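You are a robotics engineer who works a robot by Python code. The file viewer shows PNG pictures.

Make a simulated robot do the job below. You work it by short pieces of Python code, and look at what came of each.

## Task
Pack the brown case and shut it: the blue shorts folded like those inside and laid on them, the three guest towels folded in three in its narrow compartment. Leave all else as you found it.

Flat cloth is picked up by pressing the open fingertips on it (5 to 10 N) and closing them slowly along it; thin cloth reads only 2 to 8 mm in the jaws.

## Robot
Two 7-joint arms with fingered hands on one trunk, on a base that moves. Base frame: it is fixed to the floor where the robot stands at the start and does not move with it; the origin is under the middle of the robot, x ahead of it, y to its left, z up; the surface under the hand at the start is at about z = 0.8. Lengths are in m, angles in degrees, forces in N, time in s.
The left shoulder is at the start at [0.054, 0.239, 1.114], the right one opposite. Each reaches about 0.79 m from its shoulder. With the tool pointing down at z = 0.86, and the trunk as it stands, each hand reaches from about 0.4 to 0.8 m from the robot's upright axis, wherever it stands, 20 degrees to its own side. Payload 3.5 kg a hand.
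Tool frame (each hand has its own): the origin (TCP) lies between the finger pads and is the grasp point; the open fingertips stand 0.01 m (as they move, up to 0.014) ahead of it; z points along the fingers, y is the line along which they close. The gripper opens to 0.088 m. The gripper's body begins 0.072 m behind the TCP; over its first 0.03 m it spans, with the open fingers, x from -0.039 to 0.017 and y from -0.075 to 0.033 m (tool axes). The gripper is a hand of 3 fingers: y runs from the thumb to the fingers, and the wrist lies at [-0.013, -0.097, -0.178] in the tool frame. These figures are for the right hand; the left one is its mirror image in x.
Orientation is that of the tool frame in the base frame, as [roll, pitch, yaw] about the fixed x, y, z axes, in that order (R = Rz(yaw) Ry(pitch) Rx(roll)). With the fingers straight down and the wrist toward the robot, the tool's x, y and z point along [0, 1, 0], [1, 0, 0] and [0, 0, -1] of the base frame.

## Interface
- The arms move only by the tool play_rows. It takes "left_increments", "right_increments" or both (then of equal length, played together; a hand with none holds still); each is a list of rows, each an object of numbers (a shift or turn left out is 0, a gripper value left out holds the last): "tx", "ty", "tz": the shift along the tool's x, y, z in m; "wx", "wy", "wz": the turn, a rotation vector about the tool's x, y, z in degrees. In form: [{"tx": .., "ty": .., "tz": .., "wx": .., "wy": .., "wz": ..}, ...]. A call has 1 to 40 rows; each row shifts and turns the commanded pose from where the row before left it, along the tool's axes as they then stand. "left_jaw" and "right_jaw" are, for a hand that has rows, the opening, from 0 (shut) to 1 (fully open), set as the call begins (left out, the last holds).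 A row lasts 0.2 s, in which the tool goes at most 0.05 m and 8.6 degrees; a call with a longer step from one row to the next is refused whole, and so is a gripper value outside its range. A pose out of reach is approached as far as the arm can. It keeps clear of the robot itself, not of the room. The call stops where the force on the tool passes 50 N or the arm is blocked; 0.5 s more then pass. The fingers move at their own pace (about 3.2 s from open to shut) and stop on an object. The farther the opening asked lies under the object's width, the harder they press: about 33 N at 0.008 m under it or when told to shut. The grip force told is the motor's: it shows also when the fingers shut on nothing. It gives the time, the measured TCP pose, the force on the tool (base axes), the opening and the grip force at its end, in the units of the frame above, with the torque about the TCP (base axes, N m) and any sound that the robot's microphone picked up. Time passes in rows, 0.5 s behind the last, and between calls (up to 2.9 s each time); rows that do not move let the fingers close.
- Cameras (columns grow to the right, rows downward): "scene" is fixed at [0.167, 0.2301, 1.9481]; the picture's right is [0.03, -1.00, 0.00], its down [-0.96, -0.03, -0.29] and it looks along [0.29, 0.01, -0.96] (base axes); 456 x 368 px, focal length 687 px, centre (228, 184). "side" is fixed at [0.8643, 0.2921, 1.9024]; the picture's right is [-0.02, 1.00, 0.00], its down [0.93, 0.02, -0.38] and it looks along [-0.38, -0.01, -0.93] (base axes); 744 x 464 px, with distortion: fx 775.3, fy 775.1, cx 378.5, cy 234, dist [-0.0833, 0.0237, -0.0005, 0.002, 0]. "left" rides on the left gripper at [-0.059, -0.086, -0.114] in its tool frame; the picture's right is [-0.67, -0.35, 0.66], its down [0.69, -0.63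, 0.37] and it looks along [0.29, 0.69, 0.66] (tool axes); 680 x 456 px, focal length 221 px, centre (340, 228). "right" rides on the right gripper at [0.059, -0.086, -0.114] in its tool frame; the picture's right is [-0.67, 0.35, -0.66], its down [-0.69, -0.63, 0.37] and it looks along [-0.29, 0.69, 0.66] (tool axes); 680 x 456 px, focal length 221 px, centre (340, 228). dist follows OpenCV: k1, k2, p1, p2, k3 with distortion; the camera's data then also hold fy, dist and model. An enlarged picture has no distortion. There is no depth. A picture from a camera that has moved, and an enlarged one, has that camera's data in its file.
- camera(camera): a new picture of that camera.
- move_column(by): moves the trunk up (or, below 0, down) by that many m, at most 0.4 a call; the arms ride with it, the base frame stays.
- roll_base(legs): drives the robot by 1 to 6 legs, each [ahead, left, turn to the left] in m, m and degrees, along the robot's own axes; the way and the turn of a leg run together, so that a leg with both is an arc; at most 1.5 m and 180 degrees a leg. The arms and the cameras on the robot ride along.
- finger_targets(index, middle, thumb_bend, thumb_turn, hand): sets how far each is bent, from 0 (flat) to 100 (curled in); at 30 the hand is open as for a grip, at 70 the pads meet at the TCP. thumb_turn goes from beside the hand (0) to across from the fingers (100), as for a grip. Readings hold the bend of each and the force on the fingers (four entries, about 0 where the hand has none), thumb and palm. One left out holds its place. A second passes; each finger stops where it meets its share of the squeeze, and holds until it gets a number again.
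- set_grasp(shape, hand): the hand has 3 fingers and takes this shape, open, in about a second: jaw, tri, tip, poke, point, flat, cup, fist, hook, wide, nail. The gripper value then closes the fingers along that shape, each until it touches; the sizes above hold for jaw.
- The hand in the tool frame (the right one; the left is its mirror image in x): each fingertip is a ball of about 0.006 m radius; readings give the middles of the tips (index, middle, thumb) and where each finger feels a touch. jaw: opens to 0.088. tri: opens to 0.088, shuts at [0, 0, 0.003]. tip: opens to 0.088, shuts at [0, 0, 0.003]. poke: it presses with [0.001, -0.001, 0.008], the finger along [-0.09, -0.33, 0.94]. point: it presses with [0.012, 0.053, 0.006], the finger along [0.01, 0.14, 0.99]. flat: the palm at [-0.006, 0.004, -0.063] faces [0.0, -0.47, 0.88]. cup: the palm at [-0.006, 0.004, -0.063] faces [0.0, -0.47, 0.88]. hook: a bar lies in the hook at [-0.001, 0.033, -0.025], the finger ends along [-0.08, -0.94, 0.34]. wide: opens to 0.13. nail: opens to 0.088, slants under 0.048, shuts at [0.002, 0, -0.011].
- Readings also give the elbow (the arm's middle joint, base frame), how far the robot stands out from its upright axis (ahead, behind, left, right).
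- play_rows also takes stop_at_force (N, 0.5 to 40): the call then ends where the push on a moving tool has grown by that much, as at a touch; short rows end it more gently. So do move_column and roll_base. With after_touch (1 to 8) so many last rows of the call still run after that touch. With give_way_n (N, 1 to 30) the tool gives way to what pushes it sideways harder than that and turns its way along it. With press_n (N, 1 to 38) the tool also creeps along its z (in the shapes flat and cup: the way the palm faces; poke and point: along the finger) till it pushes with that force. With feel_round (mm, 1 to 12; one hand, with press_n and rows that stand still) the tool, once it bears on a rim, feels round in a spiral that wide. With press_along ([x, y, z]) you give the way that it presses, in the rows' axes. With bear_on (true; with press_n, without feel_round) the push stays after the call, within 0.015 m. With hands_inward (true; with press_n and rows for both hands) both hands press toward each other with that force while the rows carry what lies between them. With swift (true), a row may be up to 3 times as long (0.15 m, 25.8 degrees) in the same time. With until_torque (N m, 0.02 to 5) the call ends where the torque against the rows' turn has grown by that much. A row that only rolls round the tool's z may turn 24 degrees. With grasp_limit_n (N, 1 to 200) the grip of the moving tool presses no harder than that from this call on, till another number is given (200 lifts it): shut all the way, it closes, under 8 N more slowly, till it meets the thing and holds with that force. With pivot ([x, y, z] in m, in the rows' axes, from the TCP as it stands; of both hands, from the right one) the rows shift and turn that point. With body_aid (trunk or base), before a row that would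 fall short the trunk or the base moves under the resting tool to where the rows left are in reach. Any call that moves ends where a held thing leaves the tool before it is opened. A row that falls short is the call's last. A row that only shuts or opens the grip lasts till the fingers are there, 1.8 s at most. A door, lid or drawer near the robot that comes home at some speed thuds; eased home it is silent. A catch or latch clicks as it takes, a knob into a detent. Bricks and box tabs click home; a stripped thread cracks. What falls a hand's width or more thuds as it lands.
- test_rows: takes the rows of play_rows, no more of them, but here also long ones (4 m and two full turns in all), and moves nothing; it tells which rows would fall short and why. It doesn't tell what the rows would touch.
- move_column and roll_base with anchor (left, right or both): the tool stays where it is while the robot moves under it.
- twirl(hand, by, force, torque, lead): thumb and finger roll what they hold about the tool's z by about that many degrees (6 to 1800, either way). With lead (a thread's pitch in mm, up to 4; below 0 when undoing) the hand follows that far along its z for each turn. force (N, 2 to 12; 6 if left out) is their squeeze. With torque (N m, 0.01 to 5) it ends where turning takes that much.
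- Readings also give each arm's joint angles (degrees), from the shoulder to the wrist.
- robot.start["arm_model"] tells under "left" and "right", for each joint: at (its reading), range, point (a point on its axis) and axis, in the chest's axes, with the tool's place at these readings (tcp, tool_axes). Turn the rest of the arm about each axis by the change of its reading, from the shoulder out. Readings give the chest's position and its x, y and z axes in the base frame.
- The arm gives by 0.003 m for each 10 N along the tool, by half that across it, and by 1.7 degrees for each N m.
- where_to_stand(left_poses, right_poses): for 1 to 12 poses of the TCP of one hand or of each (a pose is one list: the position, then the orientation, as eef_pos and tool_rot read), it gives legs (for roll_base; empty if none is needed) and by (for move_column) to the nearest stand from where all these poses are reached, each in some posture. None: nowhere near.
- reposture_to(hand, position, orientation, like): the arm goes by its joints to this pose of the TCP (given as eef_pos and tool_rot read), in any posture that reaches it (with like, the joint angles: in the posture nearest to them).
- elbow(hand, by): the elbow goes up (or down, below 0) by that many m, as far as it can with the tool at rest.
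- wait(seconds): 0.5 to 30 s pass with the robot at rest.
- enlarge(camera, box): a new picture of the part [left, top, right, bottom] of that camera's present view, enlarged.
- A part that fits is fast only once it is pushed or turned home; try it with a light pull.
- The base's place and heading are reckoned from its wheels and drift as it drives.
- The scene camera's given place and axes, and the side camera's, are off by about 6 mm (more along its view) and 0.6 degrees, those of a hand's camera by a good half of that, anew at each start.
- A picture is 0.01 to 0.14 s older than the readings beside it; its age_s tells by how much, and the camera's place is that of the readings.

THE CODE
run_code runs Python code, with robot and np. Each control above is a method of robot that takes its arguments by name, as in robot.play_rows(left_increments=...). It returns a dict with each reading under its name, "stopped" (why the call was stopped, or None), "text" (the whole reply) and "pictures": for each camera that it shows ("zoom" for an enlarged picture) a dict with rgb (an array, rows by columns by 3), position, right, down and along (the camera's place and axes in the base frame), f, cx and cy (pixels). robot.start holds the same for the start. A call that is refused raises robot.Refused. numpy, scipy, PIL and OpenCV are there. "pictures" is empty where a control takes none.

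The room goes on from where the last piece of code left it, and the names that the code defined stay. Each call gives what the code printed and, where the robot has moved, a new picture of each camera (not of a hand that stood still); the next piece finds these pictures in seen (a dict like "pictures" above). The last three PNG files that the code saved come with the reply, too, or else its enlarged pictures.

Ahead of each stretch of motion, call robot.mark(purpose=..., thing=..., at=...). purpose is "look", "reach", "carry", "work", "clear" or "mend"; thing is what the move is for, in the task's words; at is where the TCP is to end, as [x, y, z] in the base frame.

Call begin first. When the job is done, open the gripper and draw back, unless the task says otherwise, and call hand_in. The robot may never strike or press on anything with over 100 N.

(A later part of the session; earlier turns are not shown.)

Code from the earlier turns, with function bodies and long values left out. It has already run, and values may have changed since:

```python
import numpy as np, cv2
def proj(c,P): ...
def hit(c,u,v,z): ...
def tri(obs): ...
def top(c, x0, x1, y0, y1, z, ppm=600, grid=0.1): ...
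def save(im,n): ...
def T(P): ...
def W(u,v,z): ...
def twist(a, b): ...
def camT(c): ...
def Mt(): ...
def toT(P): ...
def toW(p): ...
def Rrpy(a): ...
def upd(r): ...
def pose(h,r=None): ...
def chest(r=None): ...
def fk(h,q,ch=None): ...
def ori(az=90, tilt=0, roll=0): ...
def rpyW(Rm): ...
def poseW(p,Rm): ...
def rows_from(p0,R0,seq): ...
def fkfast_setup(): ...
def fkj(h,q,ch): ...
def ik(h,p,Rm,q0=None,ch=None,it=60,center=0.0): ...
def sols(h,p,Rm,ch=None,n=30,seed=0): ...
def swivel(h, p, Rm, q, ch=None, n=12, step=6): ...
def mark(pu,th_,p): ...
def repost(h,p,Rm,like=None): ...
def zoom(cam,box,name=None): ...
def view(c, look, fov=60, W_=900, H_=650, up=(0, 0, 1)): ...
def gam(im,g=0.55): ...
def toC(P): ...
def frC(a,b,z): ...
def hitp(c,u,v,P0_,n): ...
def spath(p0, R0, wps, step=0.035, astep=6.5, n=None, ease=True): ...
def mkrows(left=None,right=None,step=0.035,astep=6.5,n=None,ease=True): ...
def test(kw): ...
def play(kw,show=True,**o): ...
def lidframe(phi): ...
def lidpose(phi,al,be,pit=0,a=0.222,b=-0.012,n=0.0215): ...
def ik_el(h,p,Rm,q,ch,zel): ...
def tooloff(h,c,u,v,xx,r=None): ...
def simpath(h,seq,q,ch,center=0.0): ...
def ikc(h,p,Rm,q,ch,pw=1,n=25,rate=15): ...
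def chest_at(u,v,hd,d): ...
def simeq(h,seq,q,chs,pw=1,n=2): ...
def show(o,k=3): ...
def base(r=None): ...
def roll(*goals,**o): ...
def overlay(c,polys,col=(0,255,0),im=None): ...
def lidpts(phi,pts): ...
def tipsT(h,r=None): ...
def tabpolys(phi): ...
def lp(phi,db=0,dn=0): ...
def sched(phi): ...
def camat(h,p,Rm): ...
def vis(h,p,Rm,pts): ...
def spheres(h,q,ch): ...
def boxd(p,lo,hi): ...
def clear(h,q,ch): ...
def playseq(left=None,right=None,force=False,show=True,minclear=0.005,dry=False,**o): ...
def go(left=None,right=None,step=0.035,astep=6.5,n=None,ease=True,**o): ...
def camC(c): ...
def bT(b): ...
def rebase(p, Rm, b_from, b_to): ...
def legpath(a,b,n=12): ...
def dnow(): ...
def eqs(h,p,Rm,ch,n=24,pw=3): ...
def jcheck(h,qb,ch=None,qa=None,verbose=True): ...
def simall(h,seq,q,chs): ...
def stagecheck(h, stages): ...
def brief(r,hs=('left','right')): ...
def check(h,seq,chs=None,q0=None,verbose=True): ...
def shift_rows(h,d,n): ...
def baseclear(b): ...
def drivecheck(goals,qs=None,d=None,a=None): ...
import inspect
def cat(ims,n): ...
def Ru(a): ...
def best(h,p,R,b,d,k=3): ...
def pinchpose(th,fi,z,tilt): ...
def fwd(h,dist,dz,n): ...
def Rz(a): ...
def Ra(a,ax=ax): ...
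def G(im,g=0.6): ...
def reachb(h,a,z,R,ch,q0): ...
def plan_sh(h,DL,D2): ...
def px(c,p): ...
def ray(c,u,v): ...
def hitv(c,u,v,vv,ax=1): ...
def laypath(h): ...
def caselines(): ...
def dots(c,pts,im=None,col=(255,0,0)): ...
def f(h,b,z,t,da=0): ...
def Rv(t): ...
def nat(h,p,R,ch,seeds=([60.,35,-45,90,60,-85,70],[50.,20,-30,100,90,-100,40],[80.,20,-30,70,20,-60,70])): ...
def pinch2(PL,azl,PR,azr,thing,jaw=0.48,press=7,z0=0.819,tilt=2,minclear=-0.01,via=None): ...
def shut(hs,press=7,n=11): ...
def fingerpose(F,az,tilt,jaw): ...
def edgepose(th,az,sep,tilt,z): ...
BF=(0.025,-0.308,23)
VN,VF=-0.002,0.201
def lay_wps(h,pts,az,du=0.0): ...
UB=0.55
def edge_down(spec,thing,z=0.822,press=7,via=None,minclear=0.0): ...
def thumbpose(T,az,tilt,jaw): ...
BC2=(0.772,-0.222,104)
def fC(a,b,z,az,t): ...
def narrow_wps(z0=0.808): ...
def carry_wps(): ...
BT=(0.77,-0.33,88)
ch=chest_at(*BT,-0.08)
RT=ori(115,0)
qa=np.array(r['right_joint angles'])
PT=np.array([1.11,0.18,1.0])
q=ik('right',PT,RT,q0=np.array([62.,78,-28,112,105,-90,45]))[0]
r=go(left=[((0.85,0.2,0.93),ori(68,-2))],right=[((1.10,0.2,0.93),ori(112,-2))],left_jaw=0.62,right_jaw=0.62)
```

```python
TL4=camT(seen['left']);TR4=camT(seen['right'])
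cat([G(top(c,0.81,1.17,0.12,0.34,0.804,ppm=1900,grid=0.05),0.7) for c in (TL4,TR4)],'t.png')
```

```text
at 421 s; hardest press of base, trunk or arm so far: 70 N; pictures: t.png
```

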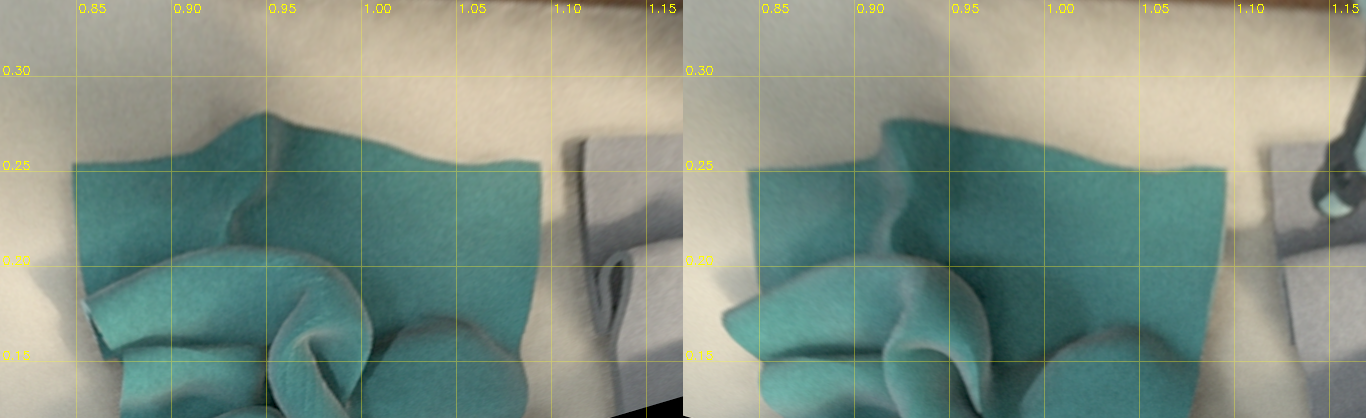

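```python
hs=edge_down({'left':((0.862,0.203),76,0.066,-2.5),'right':((1.076,0.202),104,0.066,-2.5)},'teal guest towel',z=0.819,press=8)
```

```text
CHECK left 5 (0.04, 'elbow-table', 4, 0) q [100.  26. -72.  90.  81. -97. 104.] elbz [0.9, 1.0, 1.0, 1.0] err [0.0, 0.0, 0.0, 0.0]
CHECK right 5 (0.059, 'palm-table', 4, 3) q [ 57.  75. -34. 111.  88. -79.  54.] elbz [0.97, 1.0, 0.96, 0.97] err [0.0, 0.0, 0.0, 0.0]
t 422.0 stopped: None | base [ 0.766 -0.332 87.7  ]
  left [0.869 0.236 0.819] z [-0.02 -0.04 -1.  ] y [ 0.25  0.97 -0.04] F [-0.6  0.3  0.3] gap 0.0546 grip 0.1 q [ 99.  25. -71.  90.  80. -98. 104.] elb [0.55 0.1  1.  ]
  right [1.067 0.235 0.819] z [ 0.01 -0.04 -1.  ] y [-0.24  0.97 -0.04] F [2.  0.  2.2] gap 0.0527 grip 0.1 q [ 55.  74. -30. 111.  88. -81.  54.] elb [ 1.27 -0.08  0.96]
t 423.9 stopped: None | base [ 0.766 -0.332 87.7  ]
  left [0.869 0.235 0.811] z [-0.02 -0.03 -1.  ] y [ 0.25  0.97 -0.04] F [1.6 2.7 9. ] gap 0.0531 grip 0.0 q [ 98.  25. -71.  90.  79. -97. 104.] elb [0.55 0.1  0.99]
  right [1.067 0.234 0.811] z [ 0.01 -0.04 -1.  ] y [-0.24  0.97 -0.04] F [0.  0.4 7.3] gap 0.0554 grip 0.1 q [ 54.  73. -30. 111.  86. -80.  53.] elb [ 1.27 -0.08  0.96]
[[[0.883, 0.265, 0.806], [0.869, 0.267, 0.807], [0.861, 0.203, 0.809]], [[1.054, 0.265, 0.806], [1.069, 0.268, 0.807], [1.076, 0.202, 0.809]]]
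at 424 s; hardest press of base, trunk or arm so far: 70 N; pictures: scene, right, left, side
```

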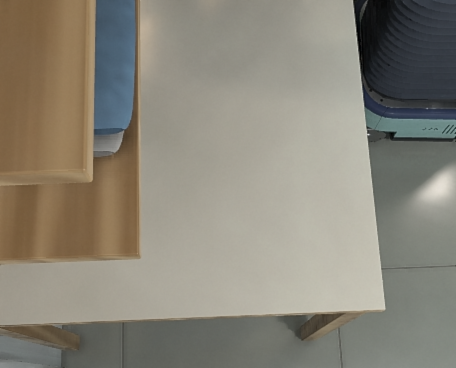

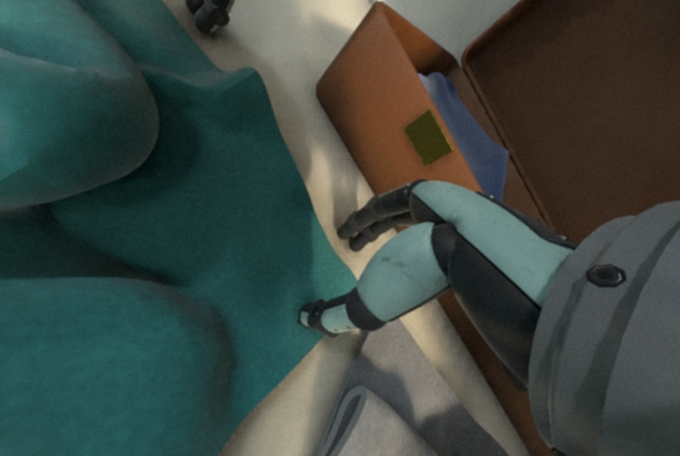

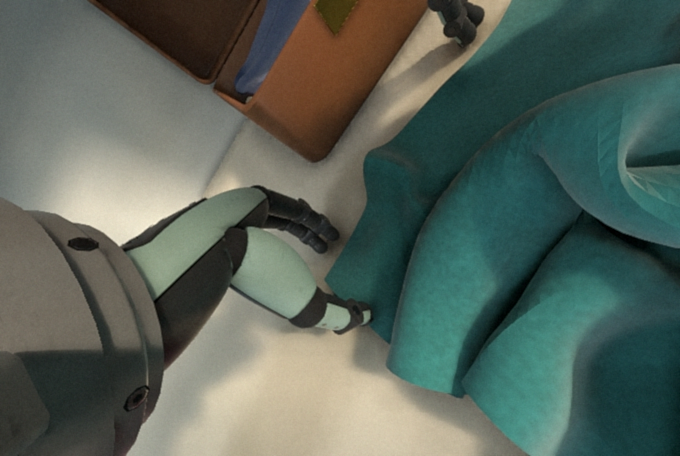

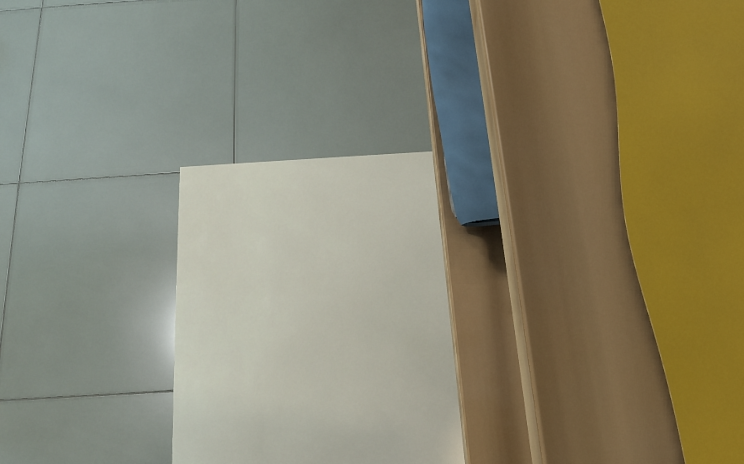

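```python
mark('work','teal guest towel',pose('right')[0]+[0,-0.015,0])
rows=[dict(ty=-0.0014,tz=0.0002,wx=0.15)]*10+[dict(tx=0.0)]*6
r=play({'left_increments':rows,'right_increments':rows},press_n=8,left_jaw=0.0,right_jaw=0.0)
print(tipsT('left'),tipsT('right'))
zr=zoom('right',[250,190,430,350],'zr.png');zl=zoom('left',[260,190,440,350],'zl.png')
cat([G(zl['rgb'],0.6),G(zr['rgb'],0.6)],'t.png')
```

```text
t 427.6 stopped: None | base [ 0.766 -0.332 87.7  ]
  left [0.866 0.221 0.811] z [-0.02 -0.06 -1.  ] y [ 0.24  0.97 -0.06] F [-1.6 -0.3  5.7] gap 0.0084 grip 24.7 q [ 98.  26. -71.  92.  81. -99. 106.] elb [0.55 0.1  0.99]
  right [1.071 0.219 0.81 ] z [ 0.02 -0.06 -1.  ] y [-0.24  0.97 -0.07] F [ 0.7 -3.2  6.7] gap 0.004 grip 25.2 q [ 53.  75. -30. 113.  88. -81.  54.] elb [ 1.27 -0.09  0.97]
[array([0.872, 0.222, 0.809]), array([0.863, 0.246, 0.807]), array([0.864, 0.212, 0.809])] [array([1.067, 0.215, 0.808]), array([1.079, 0.222, 0.807]), array([1.076, 0.2  , 0.81 ])]
at 428 s; hardest press of base, trunk or arm so far: 70 N; pictures: scene, right, left, side, zr.png, zl.png, t.png
```

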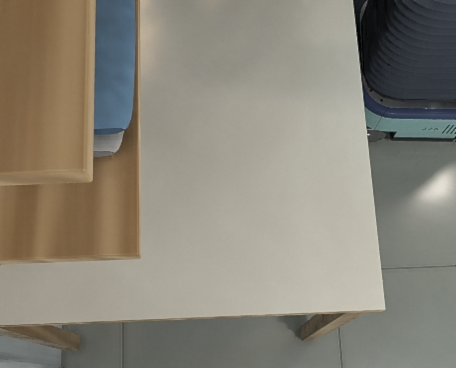

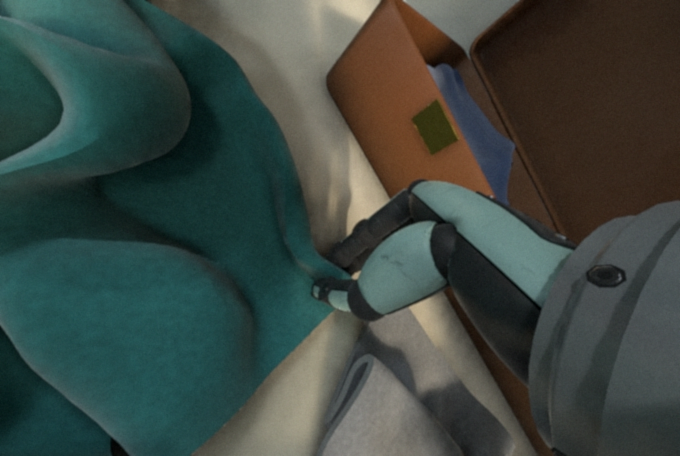

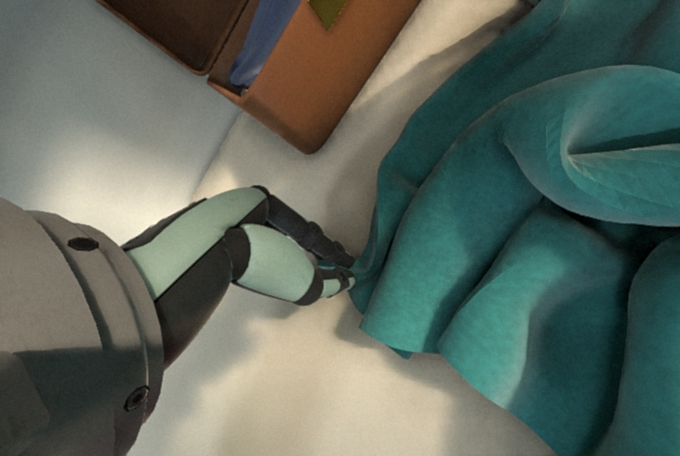

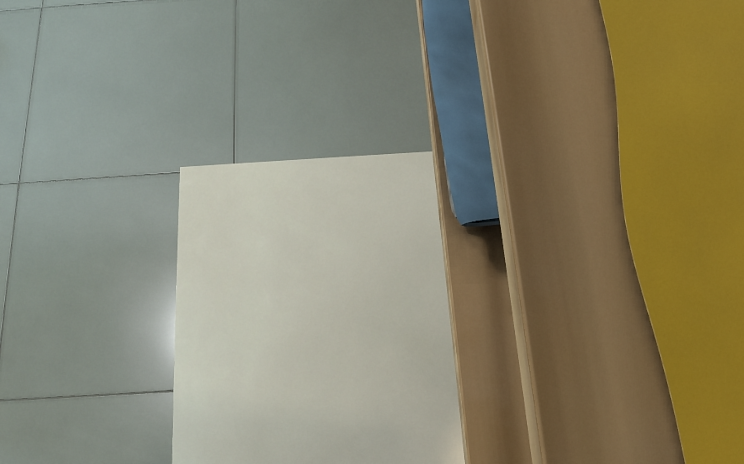

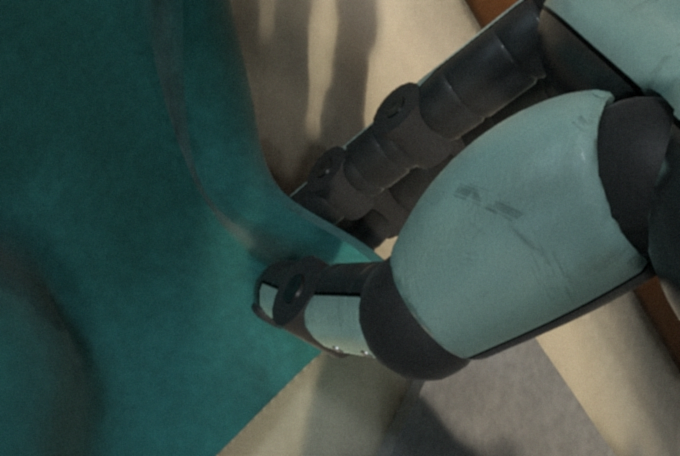

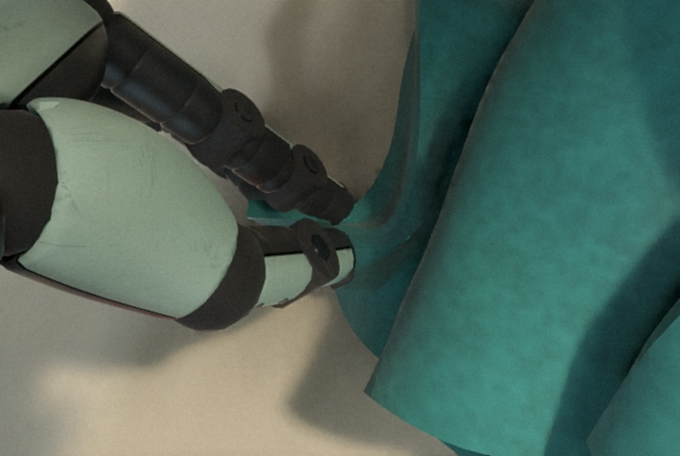

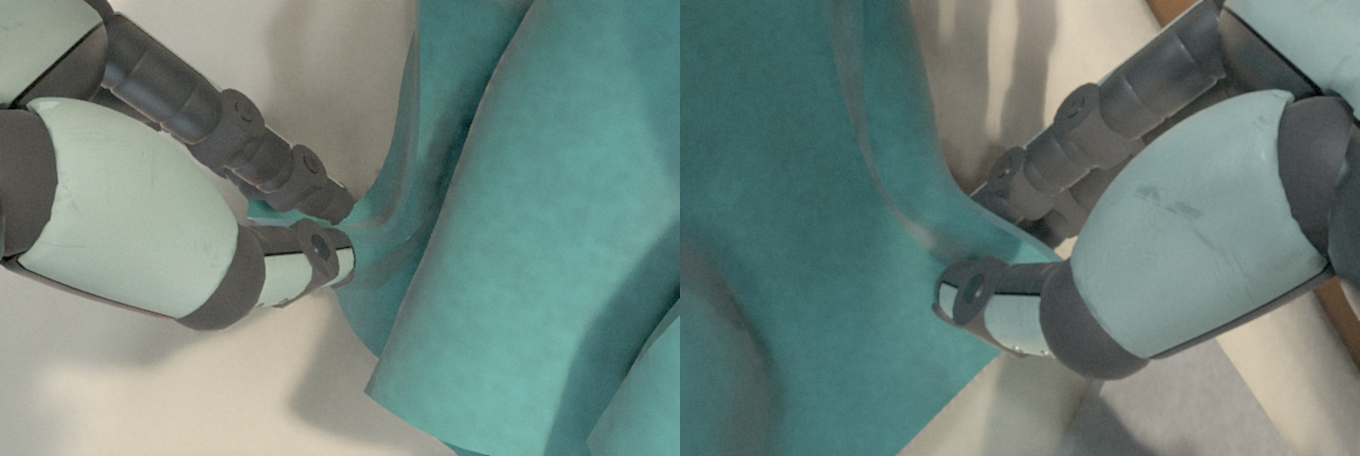

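```python
import inspect
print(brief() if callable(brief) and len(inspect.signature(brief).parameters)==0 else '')
```

```text
at 428 s; hardest press of base, trunk or arm so far: 70 N; pictures: none, as the robot has not moved
```

```python
L=robot.camera(camera='left')['pictures']['left'];Rr=robot.camera(camera='right')['pictures']['right']
cat([L['rgb'],Rr['rgb']],'both.png')
print(VN,VF,UB,BF,BC2)
print(pose('left'),pose('right'),base(),dnow())
```

```text
-0.002 0.201 0.55 (0.025, -0.308, 23) (0.772, -0.222, 104)
(array([0.866, 0.221, 0.811]), array([[-0.97 ,  0.241, -0.016],
       [ 0.242,  0.968, -0.063],
       [-0.   , -0.065, -0.998]])) (array([1.071, 0.219, 0.81 ]), array([[-0.971, -0.238,  0.023],
       [-0.239,  0.969, -0.064],
       [-0.007, -0.068, -0.998]])) (np.float64(0.765672744668394), np.float64(-0.33249897454273175), np.float64(87.7)) -0.079
at 428 s; hardest press of base, trunk or arm so far: 70 N; pictures: both.png
```

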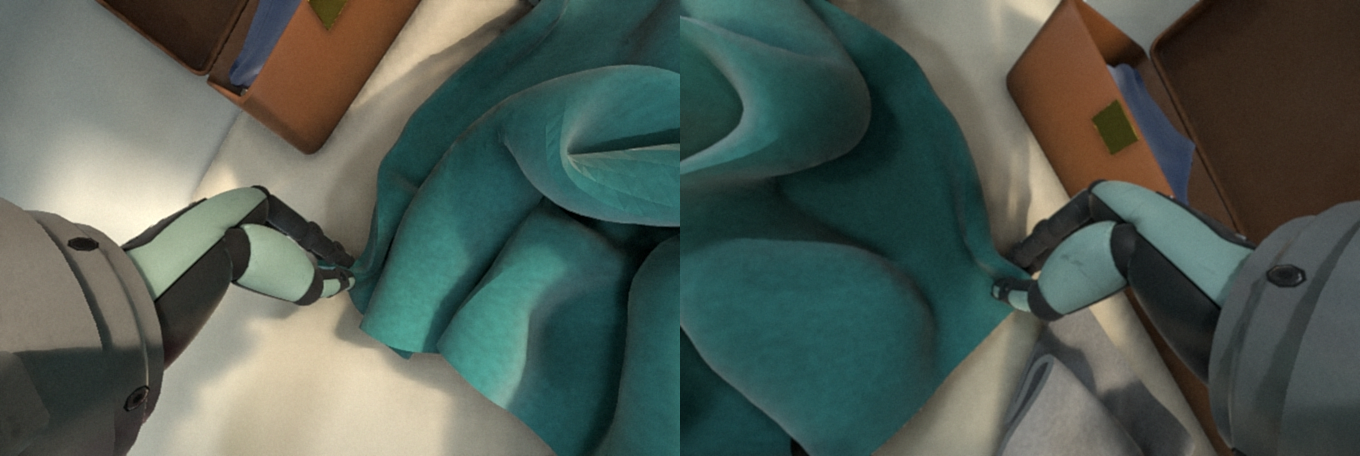

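```python
pl,Rl=pose('left');pr,Rr=pose('right')
mark('carry','teal guest towel',pr+[0,-0.005,0.055])
r=go(left=[(pl+[0,-0.005,0.055],Rl)],right=[(pr+[0,-0.005,0.055],Rr)],step=0.015,minclear=-0.02)
print(np.round(tipsT('left'),3),np.round(tipsT('right'),3))
print([ (k,r[k]) for k in r if 'finger' in k or 'touch' in k])
```

```text
CHECK left 5 (0.059, 'palm-table', 0, 1) q [ 104.   28.  -69.   94.   89. -103.  108.] elbz [1.0, 1.04, 1.03, 1.03] err [0.0, 0.0, 0.0, 0.0]
CHECK right 5 (0.059, 'palm-table', 0, 3) q [ 61.  80. -32. 114.  97. -85.  57.] elbz [1.0, 1.03, 0.99, 1.0] err [0.0, 0.0, 0.0, 0.0]
t 429.4 stopped: None | base [ 0.766 -0.332 87.7  ]
  left [0.866 0.216 0.863] z [-0.02 -0.07 -1.  ] y [ 0.24  0.97 -0.07] F [ 2.2  0.3 -1. ] gap 0.0034 grip 25.9 q [ 104.   28.  -69.   94.   90. -104.  108.] elb [0.55 0.1  1.03]
  right [1.071 0.215 0.862] z [ 0.02 -0.06 -1.  ] y [-0.24  0.97 -0.07] F [-0.2 -0.6 -1. ] gap 0.0 grip 25.1 q [ 59.  80. -29. 115.  97. -86.  57.] elb [ 1.28 -0.09  1.  ]
[[0.868 0.208 0.863]
 [0.863 0.238 0.859]
 [0.863 0.224 0.865]] [[1.067 0.211 0.86 ]
 [1.081 0.215 0.859]
 [1.073 0.2   0.86 ]]
[('left_finger_gap', 0.0034), ('left_finger_force', 25.9), ('left_finger forces', [0.0, 0.1, 0.0, 0.0, 0.2, 0.0]), ('left_fingertips', [[-0.004, -0.0072, 0.0002], [0.0087, 0.0209, 0.0019], [0.0046, 0.0063, -0.0031]]), ('right_finger_gap', 0.0), ('right_finger_force', 25.1), ('right_finger forces', [0.1, 0.1, 0.0, 0.1, 0.0, 0.2]), ('right_fingertips', [[0.0052, -0.0028, 0.0024], [-0.0093, -0.0018, 0.0034], [0.0017, -0.0146, 0.0025]])]
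at 429 s; hardest press of base, trunk or arm so far: 70 N; pictures: scene, right, left, side
```

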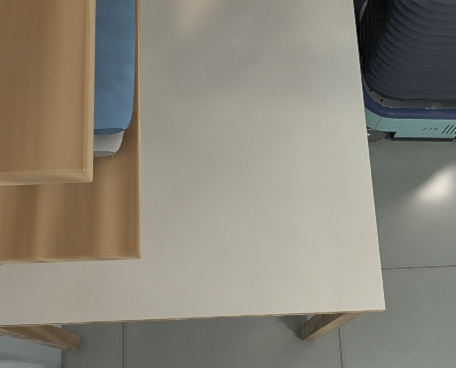

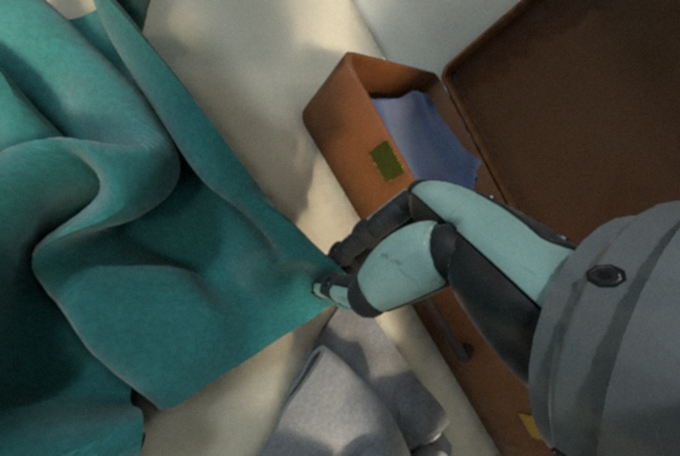

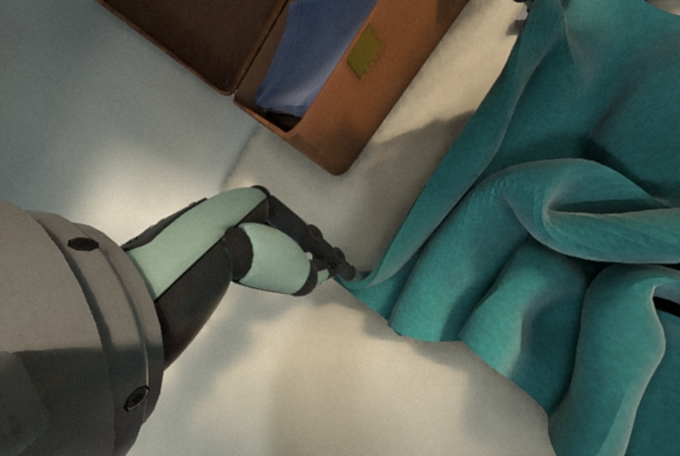

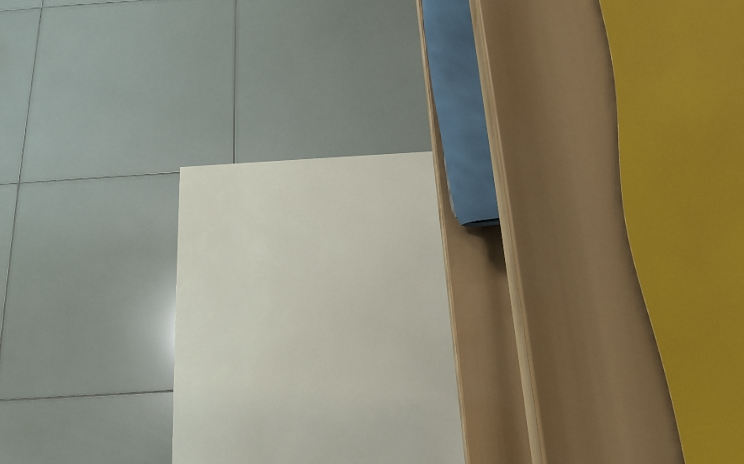

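```python
a=zoom('left',[280,215,420,325]);b=zoom('right',[270,220,410,330])
cat([G(a['rgb'],0.7),G(b['rgb'],0.7)],'both.png')
print(r['text'])
```

```text
time: 429.4
left_eef_pos: [1.1544, 0.2465, 0.8625]
left_tool_rot: [-176.0, 0.0, 170.5]
left_force: [2.2, 0.5, -1.0]
left_ft_torque: [-0.16, 0.04, 0.35]
left_finger_gap: 0.0034
left_finger_force: 25.9
left_shape: jaw
left_bend: [74.0, 56.0, 74.0, 100.0]
left_finger forces: [0.0, 0.1, 0.0, 0.0, 0.2, 0.0]
left_fingertips: [[-0.004, -0.0072, 0.0002], [0.0087, 0.0209, 0.0019], [0.0046, 0.0063, -0.0031]]
left_joint angles: [103.9, 27.7, -68.7, 93.9, 89.6, -104.1, 108.5]
left_elbow: [0.845, 0.109, 1.028]
right_eef_pos: [1.3589, 0.261, 0.8618]
right_tool_rot: [-176.1, 0.3, -161.6]
right_force: [-0.2, -0.6, -1.0]
right_ft_torque: [0.08, 0.06, -0.12]
right_finger_gap: 0.0
right_finger_force: 25.1
right_shape: jaw
right_bend: [72.0, 72.0, 62.0, 100.0]
right_finger forces: [0.1, 0.1, 0.0, 0.1, 0.0, 0.2]
right_fingertips: [[0.0052, -0.0028, 0.0024], [-0.0093, -0.0018, 0.0034], [0.0017, -0.0146, 0.0025]]
right_joint angles: [58.7, 79.6, -29.2, 114.7, 96.6, -85.9, 57.0]
right_elbow: [1.59, -0.025, 0.997]
left joints allow a turn about the tool's z of: [130.0, -60.0]
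right joints allow a turn about the tool's z of: [80.0, -90.0]
trunk travel left (down, up): [-0.114, 0.341]
robot x, y, heading: [1.0974, -0.3084, 92.2]
stands out: [0.61, 0.26, 0.31, 0.58]
chest position: [1.0971, -0.2417, 1.0254]
chest axes: [[-0.041, 0.9517, -0.3041], [-0.9991, -0.0426, 0.0013], [-0.0117, 0.3039, 0.9526]]
hardest press of base, trunk or arm so far: 70 N
stops so far: 3
at 429 s; hardest press of base, trunk or arm so far: 70 N; pictures: both.png
```

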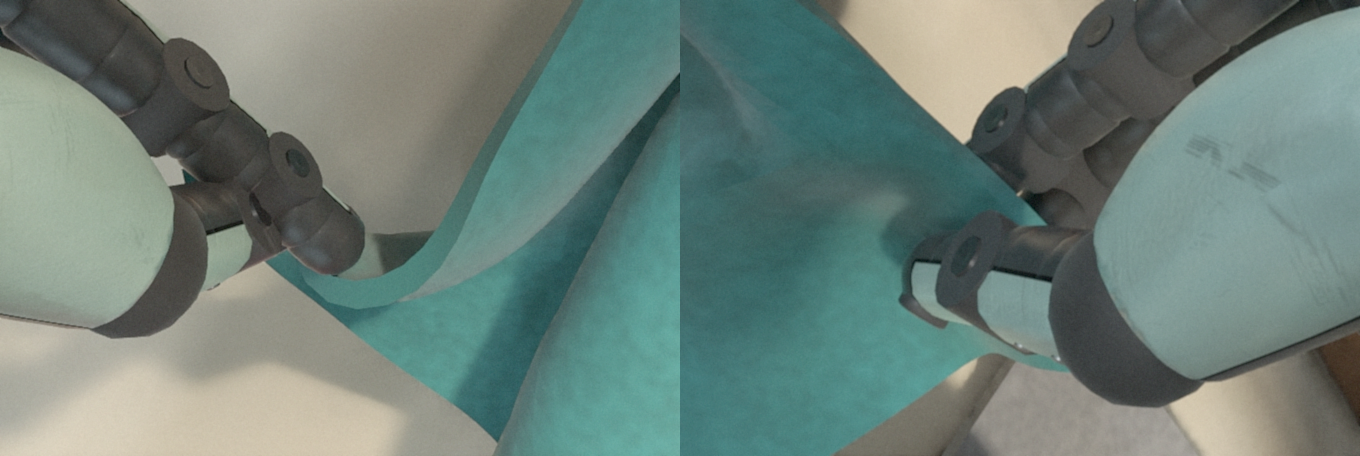

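```python
gL=np.array([0.0067,0.0135,0.0]);gR=np.array([0,-0.008,0.003])
def gp(h,P,R):
    g=gL if h=='left' else gR
    return (np.array(P,float)-R@g,R)
def gnow(h):
    p,R=pose(h);return p+R@(gL if h=='left' else gR)
print(gnow('left'),gnow('right'),np.linalg.norm(gnow('left')-gnow('right')))
SP=0.225
def liftw(h):
    s=-1 if h=='left' else 1
    out=[]
    for u,v,z,t,azl,azr in [(0.962,0.19,0.98,8,76,104),(0.91,0.18,1.12,32,72,110),(0.80,0.19,1.255,55,68,118)]:
        out.append(gp(h,(u+s*SP/2,v,z),Ru(t)@ori(azl if h=='left' else azr,0)))
    return out
LAY=[(0.555,1.215,55),(0.545,1.185,55),(0.49,1.155,52),(0.435,1.12,48),(0.36,1.06,40),(0.29,0.99,25),(0.235,0.92,10)]
FOLD=[(0.275,0.905,-5),(0.32,0.875,-22),(0.35,0.824,-35)]
VC=0.10
def layw(h,pts,az=None):
    az=az if az is not None else (-5 if h=='left' else 60)
    vv=VC+(SP/2 if h=='left' else -SP/2)
    return [gp(h,(u,vv,z),Rv(t)@ori(az,0)) for u,z,t in pts]
for h in ('left','right'):
    stagecheck(h,[('rows',liftw(h)),('ride',BF),('rows',layw(h,[(0.555,1.25,55)]+LAY+FOLD))])
    stagecheck(h,[('rows',liftw(h)),('ride',BF),('colride',-0.04),('rows',layw(h,[(0.555,1.25,55)]+LAY+FOLD))])
```

```text
[0.863 0.231 0.862] [1.073 0.207 0.859] 0.21163118987124888
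[15, 23, 55] CHECK left 55 (0.061, 'wrist-shelf', 32, 3) q [ 85.  88. -69. 102. 128. -96.  36.] elbz [1.02, 1.15, 1.05, 1.07] err [0.0, 0.0, 0.0, 0.0]
[15, 23, 27, 59] CHECK left 59 (0.06, 'wrist-shelf', 35, 3) q [-59. 145.  48.  85. -71.  64. 154.] elbz [1.04, 1.06, 1.18, 1.18] err [0.0, 0.0, 0.001, 0.001]
[15, 23, 54] CHECK right 54 (0.052, 'palm-table', 53, 0) q [ 91.  25. -64.  98.  98. -76.  83.] elbz [0.95, 0.96, 0.89, 0.96] err [0.035, 0.0, 0.0, 0.0]
[15, 23, 27, 58] CHECK right 58 (0.052, 'palm-table', 57, 0) q [ 82.  22. -65.  92.  94. -72.  75.] elbz [0.96, 0.97, 0.9, 0.97] err [0.015, 0.0, 0.0, 0.0]
at 429 s; hardest press of base, trunk or arm so far: 70 N; pictures: none, as the robot has not moved
```

```python
wl,wr=liftw('left'),liftw('right')
mark('carry','teal guest towel',wr[1][0])
r=go(left=wl[:2],right=wr[:2],step=0.03)
print(r['left_fingertips'],r['right_fingertips'],r['left_finger forces'],r['right_finger forces'])
```

```text
CHECK left 11 (0.118, 'palm-table', 0, 3) q [ 132.   50.  -67.  121.   95. -115.  119.] elbz [1.19, 1.2, 1.17, 1.2] err [0.0, 0.0, 0.0, 0.0]
CHECK right 11 (0.119, 'palm-table', 0, 3) q [ 83.  91. -18. 127.  98. -85.  63.] elbz [1.09, 1.1, 1.08, 1.09] err [0.0, 0.0, 0.0, 0.0]
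t 432.1 stopped: None | base [ 0.766 -0.332 87.7  ]
  left [0.801 0.167 1.113] z [ 0.    0.53 -0.85] y [0.31 0.81 0.5 ] F [11.   4.3 -2.4] gap 0.0034 grip 24.7 q [ 129.   47.  -62.  120.   97. -122.  120.] elb [0.48 0.06 1.18]
  right [1.019 0.184 1.127] z [-0.    0.52 -0.85] y [-0.34  0.8   0.49] F [-9.2  0.  -1.4] gap 0.0 grip 25.3 q [ 80.  89. -15. 126.  99. -87.  63.] elb [ 1.28 -0.1   1.08]
[[-0.005, -0.0037, 0.0007], [0.0098, 0.0238, 0.0016], [0.0046, 0.0063, -0.0031]] [[0.0069, 0.0001, 0.0037], [-0.0086, -0.0007, 0.0036], [0.0016, -0.0141, 0.0022]] [0.0, 0.1, 0.0, 0.0, 0.0, 0.0] [0.0, 0.1, 0.0, 0.0, 0.0, 0.1]
at 432 s; hardest press of base, trunk or arm so far: 70 N; pictures: scene, right, left, side
```

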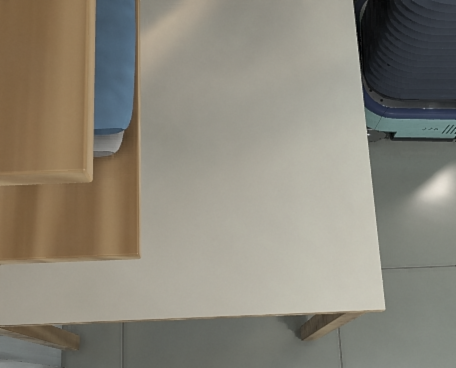

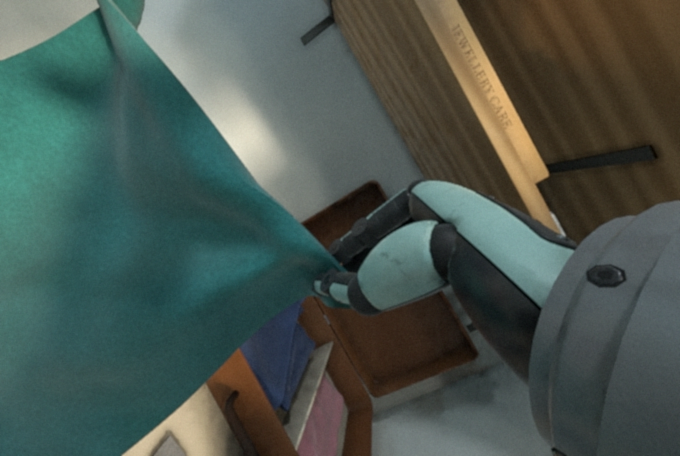

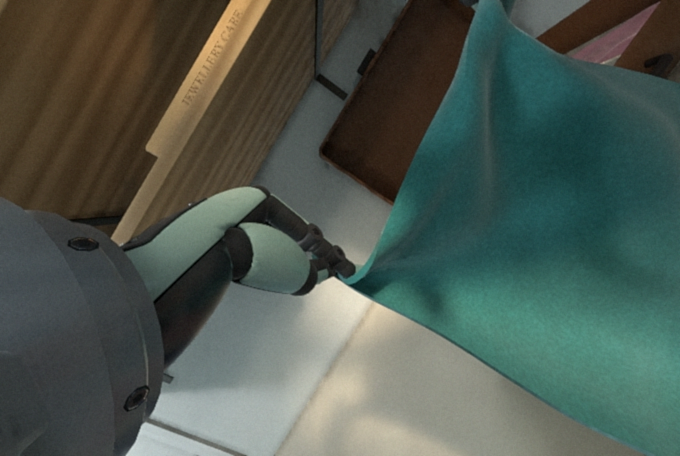

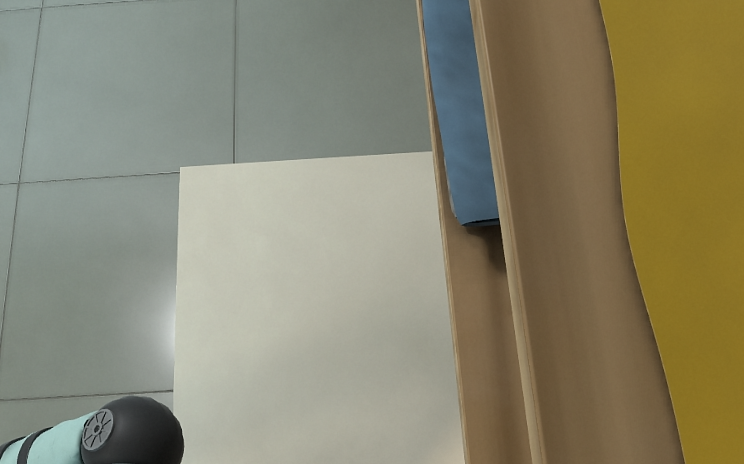

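```python
print(gnow('left'),gnow('right'),np.linalg.norm(gnow('left')-gnow('right')))
SP=0.207
def liftw(h):
    s=-1 if h=='left' else 1
    out=[]
    for u,v,z,t,azl,azr in [(0.89,0.182,1.15,37,72,110),(0.80,0.19,1.25,55,72,114)]:
        out.append(gp(h,(u+s*SP/2,v,z),Ru(t)@ori(azl if h=='left' else azr,0)))
    return out
wl,wr=liftw('left'),liftw('right')
mark('carry','teal guest towel',wr[1][0])
r=go(left=wl,right=wr,step=0.03)
print(gnow('left'),gnow('right'),np.linalg.norm(gnow('left')-gnow('right')))
```

```text
[0.799 0.18  1.12 ] [1.022 0.18  1.12 ] 0.22238753203605363
CHECK left 7 (0.185, 'palm-shelf', 6, 3) q [ 126.   67.  -50.  127.   80. -111.   97.] elbz [1.14, 1.17, 1.17, 1.18] err [0.0, 0.0, 0.0, 0.0]
CHECK right 7 (0.168, 'palm-shelf', 6, 0) q [ 113.   67.  -33.  121.   79. -100.   72.] elbz [1.12, 1.15, 1.13, 1.13] err [0.0, 0.0, 0.0, 0.0]
t 434.3 stopped: None | base [ 0.766 -0.332 87.7  ]
  left [0.697 0.183 1.239] z [ 0.    0.82 -0.57] y [0.31 0.54 0.78] F [ 3.2  2.4 -1.1] gap 0.0034 grip 25.1 q [ 124.   65.  -47.  126.   81. -113.   96.] elb [0.39 0.03 1.17]
  right [0.9   0.191 1.258] z [ 0.    0.82 -0.57] y [-0.41  0.52  0.75] F [-0.9  1.2 -2. ] gap 0.0 grip 25.1 q [ 112.   66.  -30.  122.   80. -102.   71.] elb [1.19 0.   1.13]
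[0.695 0.192 1.251] [0.904 0.19  1.251] 0.2090290813041589
at 434 s; hardest press of base, trunk or arm so far: 70 N; pictures: scene, right, left, side
```

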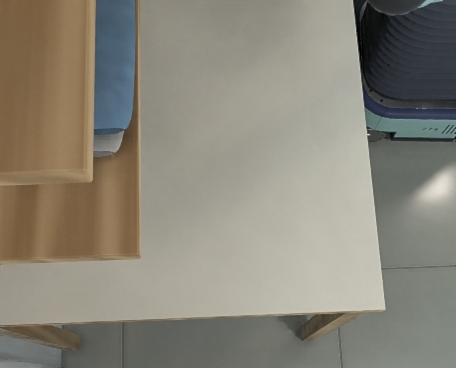

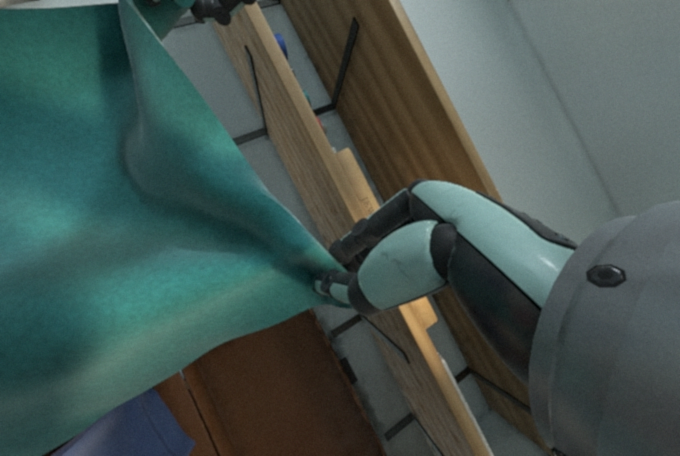

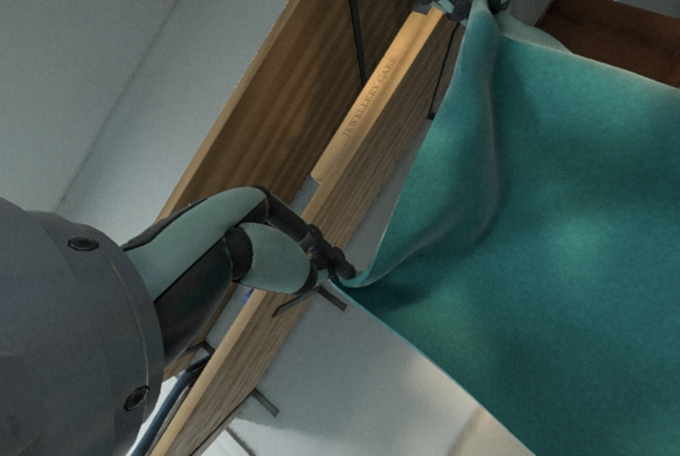

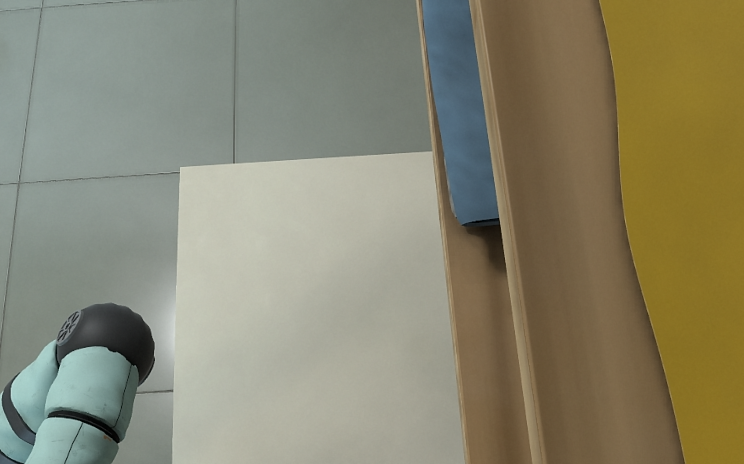

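```python
for h in ('left','right'):
    stagecheck(h,[('ride',BF),('rows',layw(h,[(0.555,1.25,55)]+LAY+FOLD))])
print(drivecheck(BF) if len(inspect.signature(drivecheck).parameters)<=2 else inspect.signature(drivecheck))
for h in ('left','right'):
    print(rebase(*pose(h),BF,base())[0])
```

```text
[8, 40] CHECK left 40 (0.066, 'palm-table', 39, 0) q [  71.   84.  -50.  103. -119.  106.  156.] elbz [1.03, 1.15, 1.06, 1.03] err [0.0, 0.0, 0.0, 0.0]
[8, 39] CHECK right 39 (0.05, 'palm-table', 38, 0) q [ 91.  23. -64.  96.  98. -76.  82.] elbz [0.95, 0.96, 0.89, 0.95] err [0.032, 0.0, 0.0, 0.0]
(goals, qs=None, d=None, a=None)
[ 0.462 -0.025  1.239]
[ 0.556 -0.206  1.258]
at 434 s; hardest press of base, trunk or arm so far: 70 N; pictures: none, as the robot has not moved
```

```python
drivecheck([BF])
mark('carry','teal guest towel',rebase(*pose('right'),BF,base())[0])
r=roll(BF)
```

```text
DRIVE {'left': (0.128, 'elbow-shelf', array([ 0.02, -0.31, 23.  ])), 'right': (0.202, 'palm-shelf', array([ 0.73, -0.35, 84.46]))} column 0.094 legs 0.057
t 439.1 stopped: None | base [ 0.025 -0.304 23.6  ]
  left [ 0.457 -0.02   1.239] z [ 0.74  0.35 -0.57] y [ 0.62 -0.05  0.78] F [ 2.1 -2.4 -0.4] gap 0.0034 grip 25.1 q [ 124.   65.  -47.  126.   81. -113.   96.] elb [0.18 0.19 1.17]
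  right [ 0.553 -0.2    1.258] z [ 0.74  0.35 -0.57] y [0.29 0.59 0.75] F [-0.1  3.   0.6] gap 0.0 grip 24.8 q [ 112.   66.  -30.  122.   80. -102.   71.] elb [ 0.51 -0.54  1.13]
  > cut short: leg 1
at 439 s; hardest press of base, trunk or arm so far: 70 N; pictures: scene, right, left, side
```

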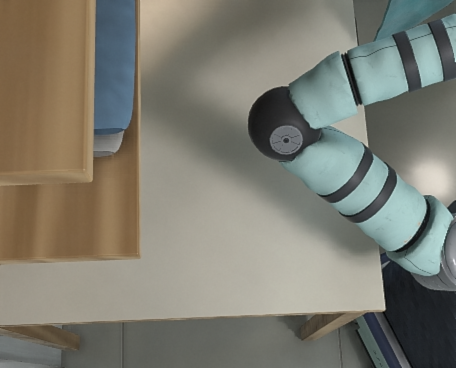

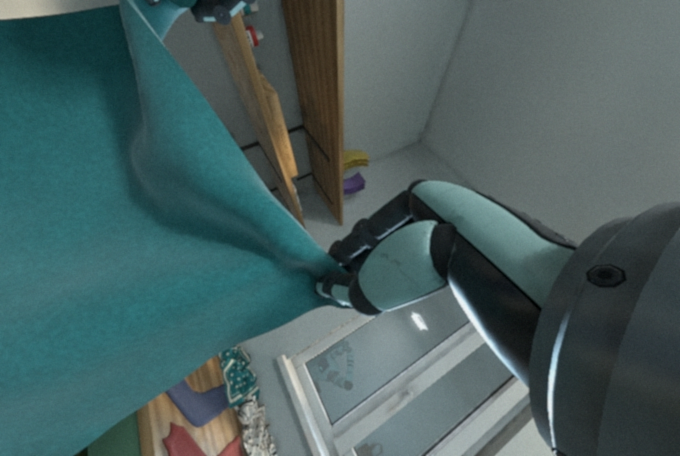

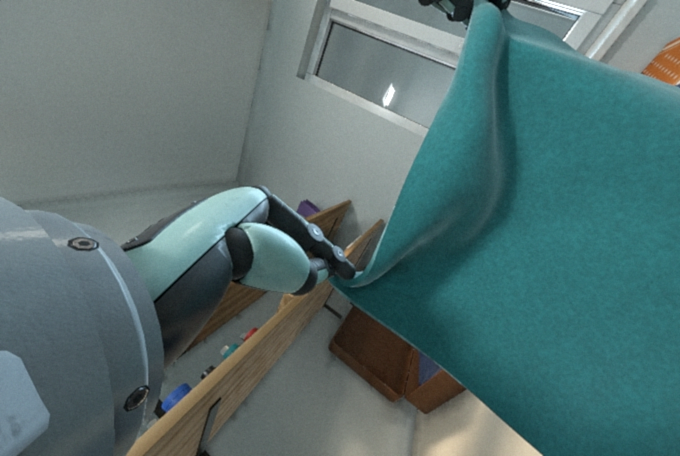

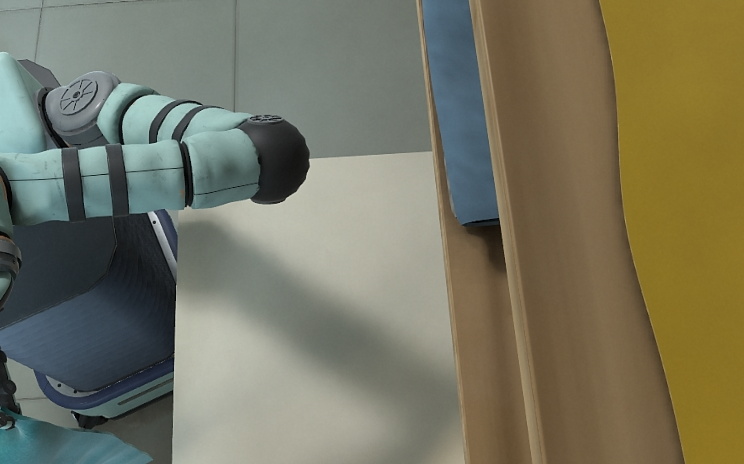

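```python
SP=0.209;VC=0.105
def midw(h):
    # half-way, keeps the spacing while the pair turns
    s=1 if h=='left' else -1
    a=np.radians(104);c=np.array([0.535,-0.005,1.255])
    return gp(h,c+s*SP/2*np.array([np.cos(a),np.sin(a),0]),Rz(13)@Rv(55)@ori(-5 if h=='left' else 42,0))
wl=[midw('left')]+layw('left',[(0.555,1.24,55)]);wr=[midw('right')]+layw('right',[(0.555,1.24,55)],az=55)
sl=spath(*pose('left'),wl,n=12);sr=spath(*pose('right'),wr,n=12)
print([round(float(np.linalg.norm(a[0]+a[1]@gL-b[0]-b[1]@gR)),3) for a,b in zip(sl,sr)])
go(left=wl,right=wr,step=0.03,dry=True)
```

```text
[0.208, 0.208, 0.207, 0.207, 0.206, 0.206, 0.206, 0.206, 0.206, 0.207, 0.208, 0.209]
CHECK left 10 (0.068, 'wrist-shelf', 9, 3) q [ 91.  78. -31.  89.  91. -42.  20.] elbz [1.03, 1.06, 1.08, 1.08] err [0.0, 0.0, 0.0, 0.0]
CHECK right 10 (0.29, 'palm-shelf', 9, 2) q [ 132.   26.  -54.   76.   68. -107.   55.] elbz [1.07, 1.16, 1.18, 1.18] err [0.0, 0.0, 0.0, 0.0]
at 442 s; hardest press of base, trunk or arm so far: 70 N; pictures: scene, side
```

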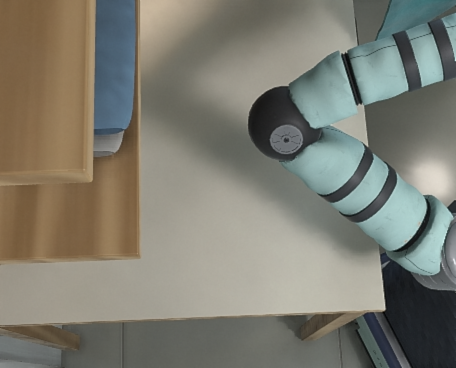

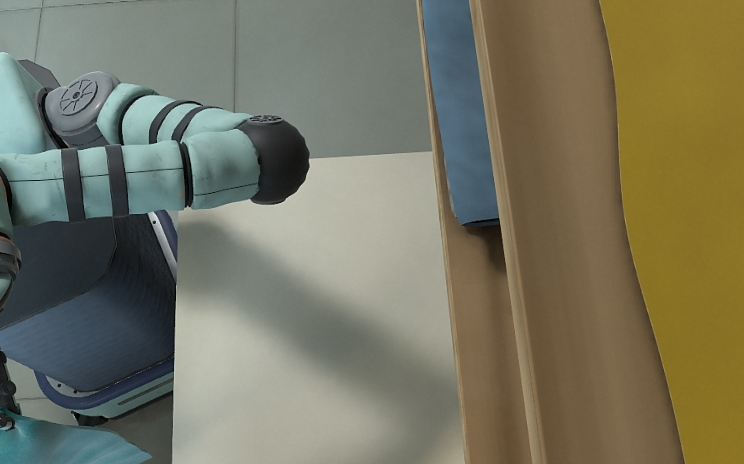

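```python
mark('carry','teal guest towel',wr[-1][0])
r=go(left=wl,right=wr,step=0.028)
print(gnow('left'),gnow('right'))
```

```text
CHECK left 10 (0.068, 'wrist-shelf', 9, 3) q [ 91.  78. -31.  89.  91. -42.  20.] elbz [1.03, 1.06, 1.08, 1.08] err [0.0, 0.0, 0.0, 0.0]
CHECK right 10 (0.29, 'palm-shelf', 9, 2) q [ 132.   26.  -54.   76.   68. -107.   55.] elbz [1.07, 1.16, 1.18, 1.18] err [0.0, 0.0, 0.0, 0.0]
t 444.3 stopped: None | base [ 0.025 -0.304 23.6  ]
  left [0.546 0.206 1.228] z [ 0.82 -0.   -0.57] y [ 0.57 -0.08  0.82] F [ 2.5 -2.1 -1.3] gap 0.0036 grip 25.1 q [ 92.  79. -31.  89.  91. -42.  21.] elb [0.11 0.25 1.08]
  right [0.555 0.009 1.245] z [ 0.82  0.   -0.57] y [0.33 0.82 0.47] F [2.1 1.5 0.3] gap 0.0 grip 25.1 q [ 132.   26.  -53.   77.   68. -108.   55.] elb [ 0.46 -0.32  1.18]
[0.554 0.211 1.24 ] [0.555 0.002 1.239]
at 444 s; hardest press of base, trunk or arm so far: 70 N; pictures: scene, right, left, side
```

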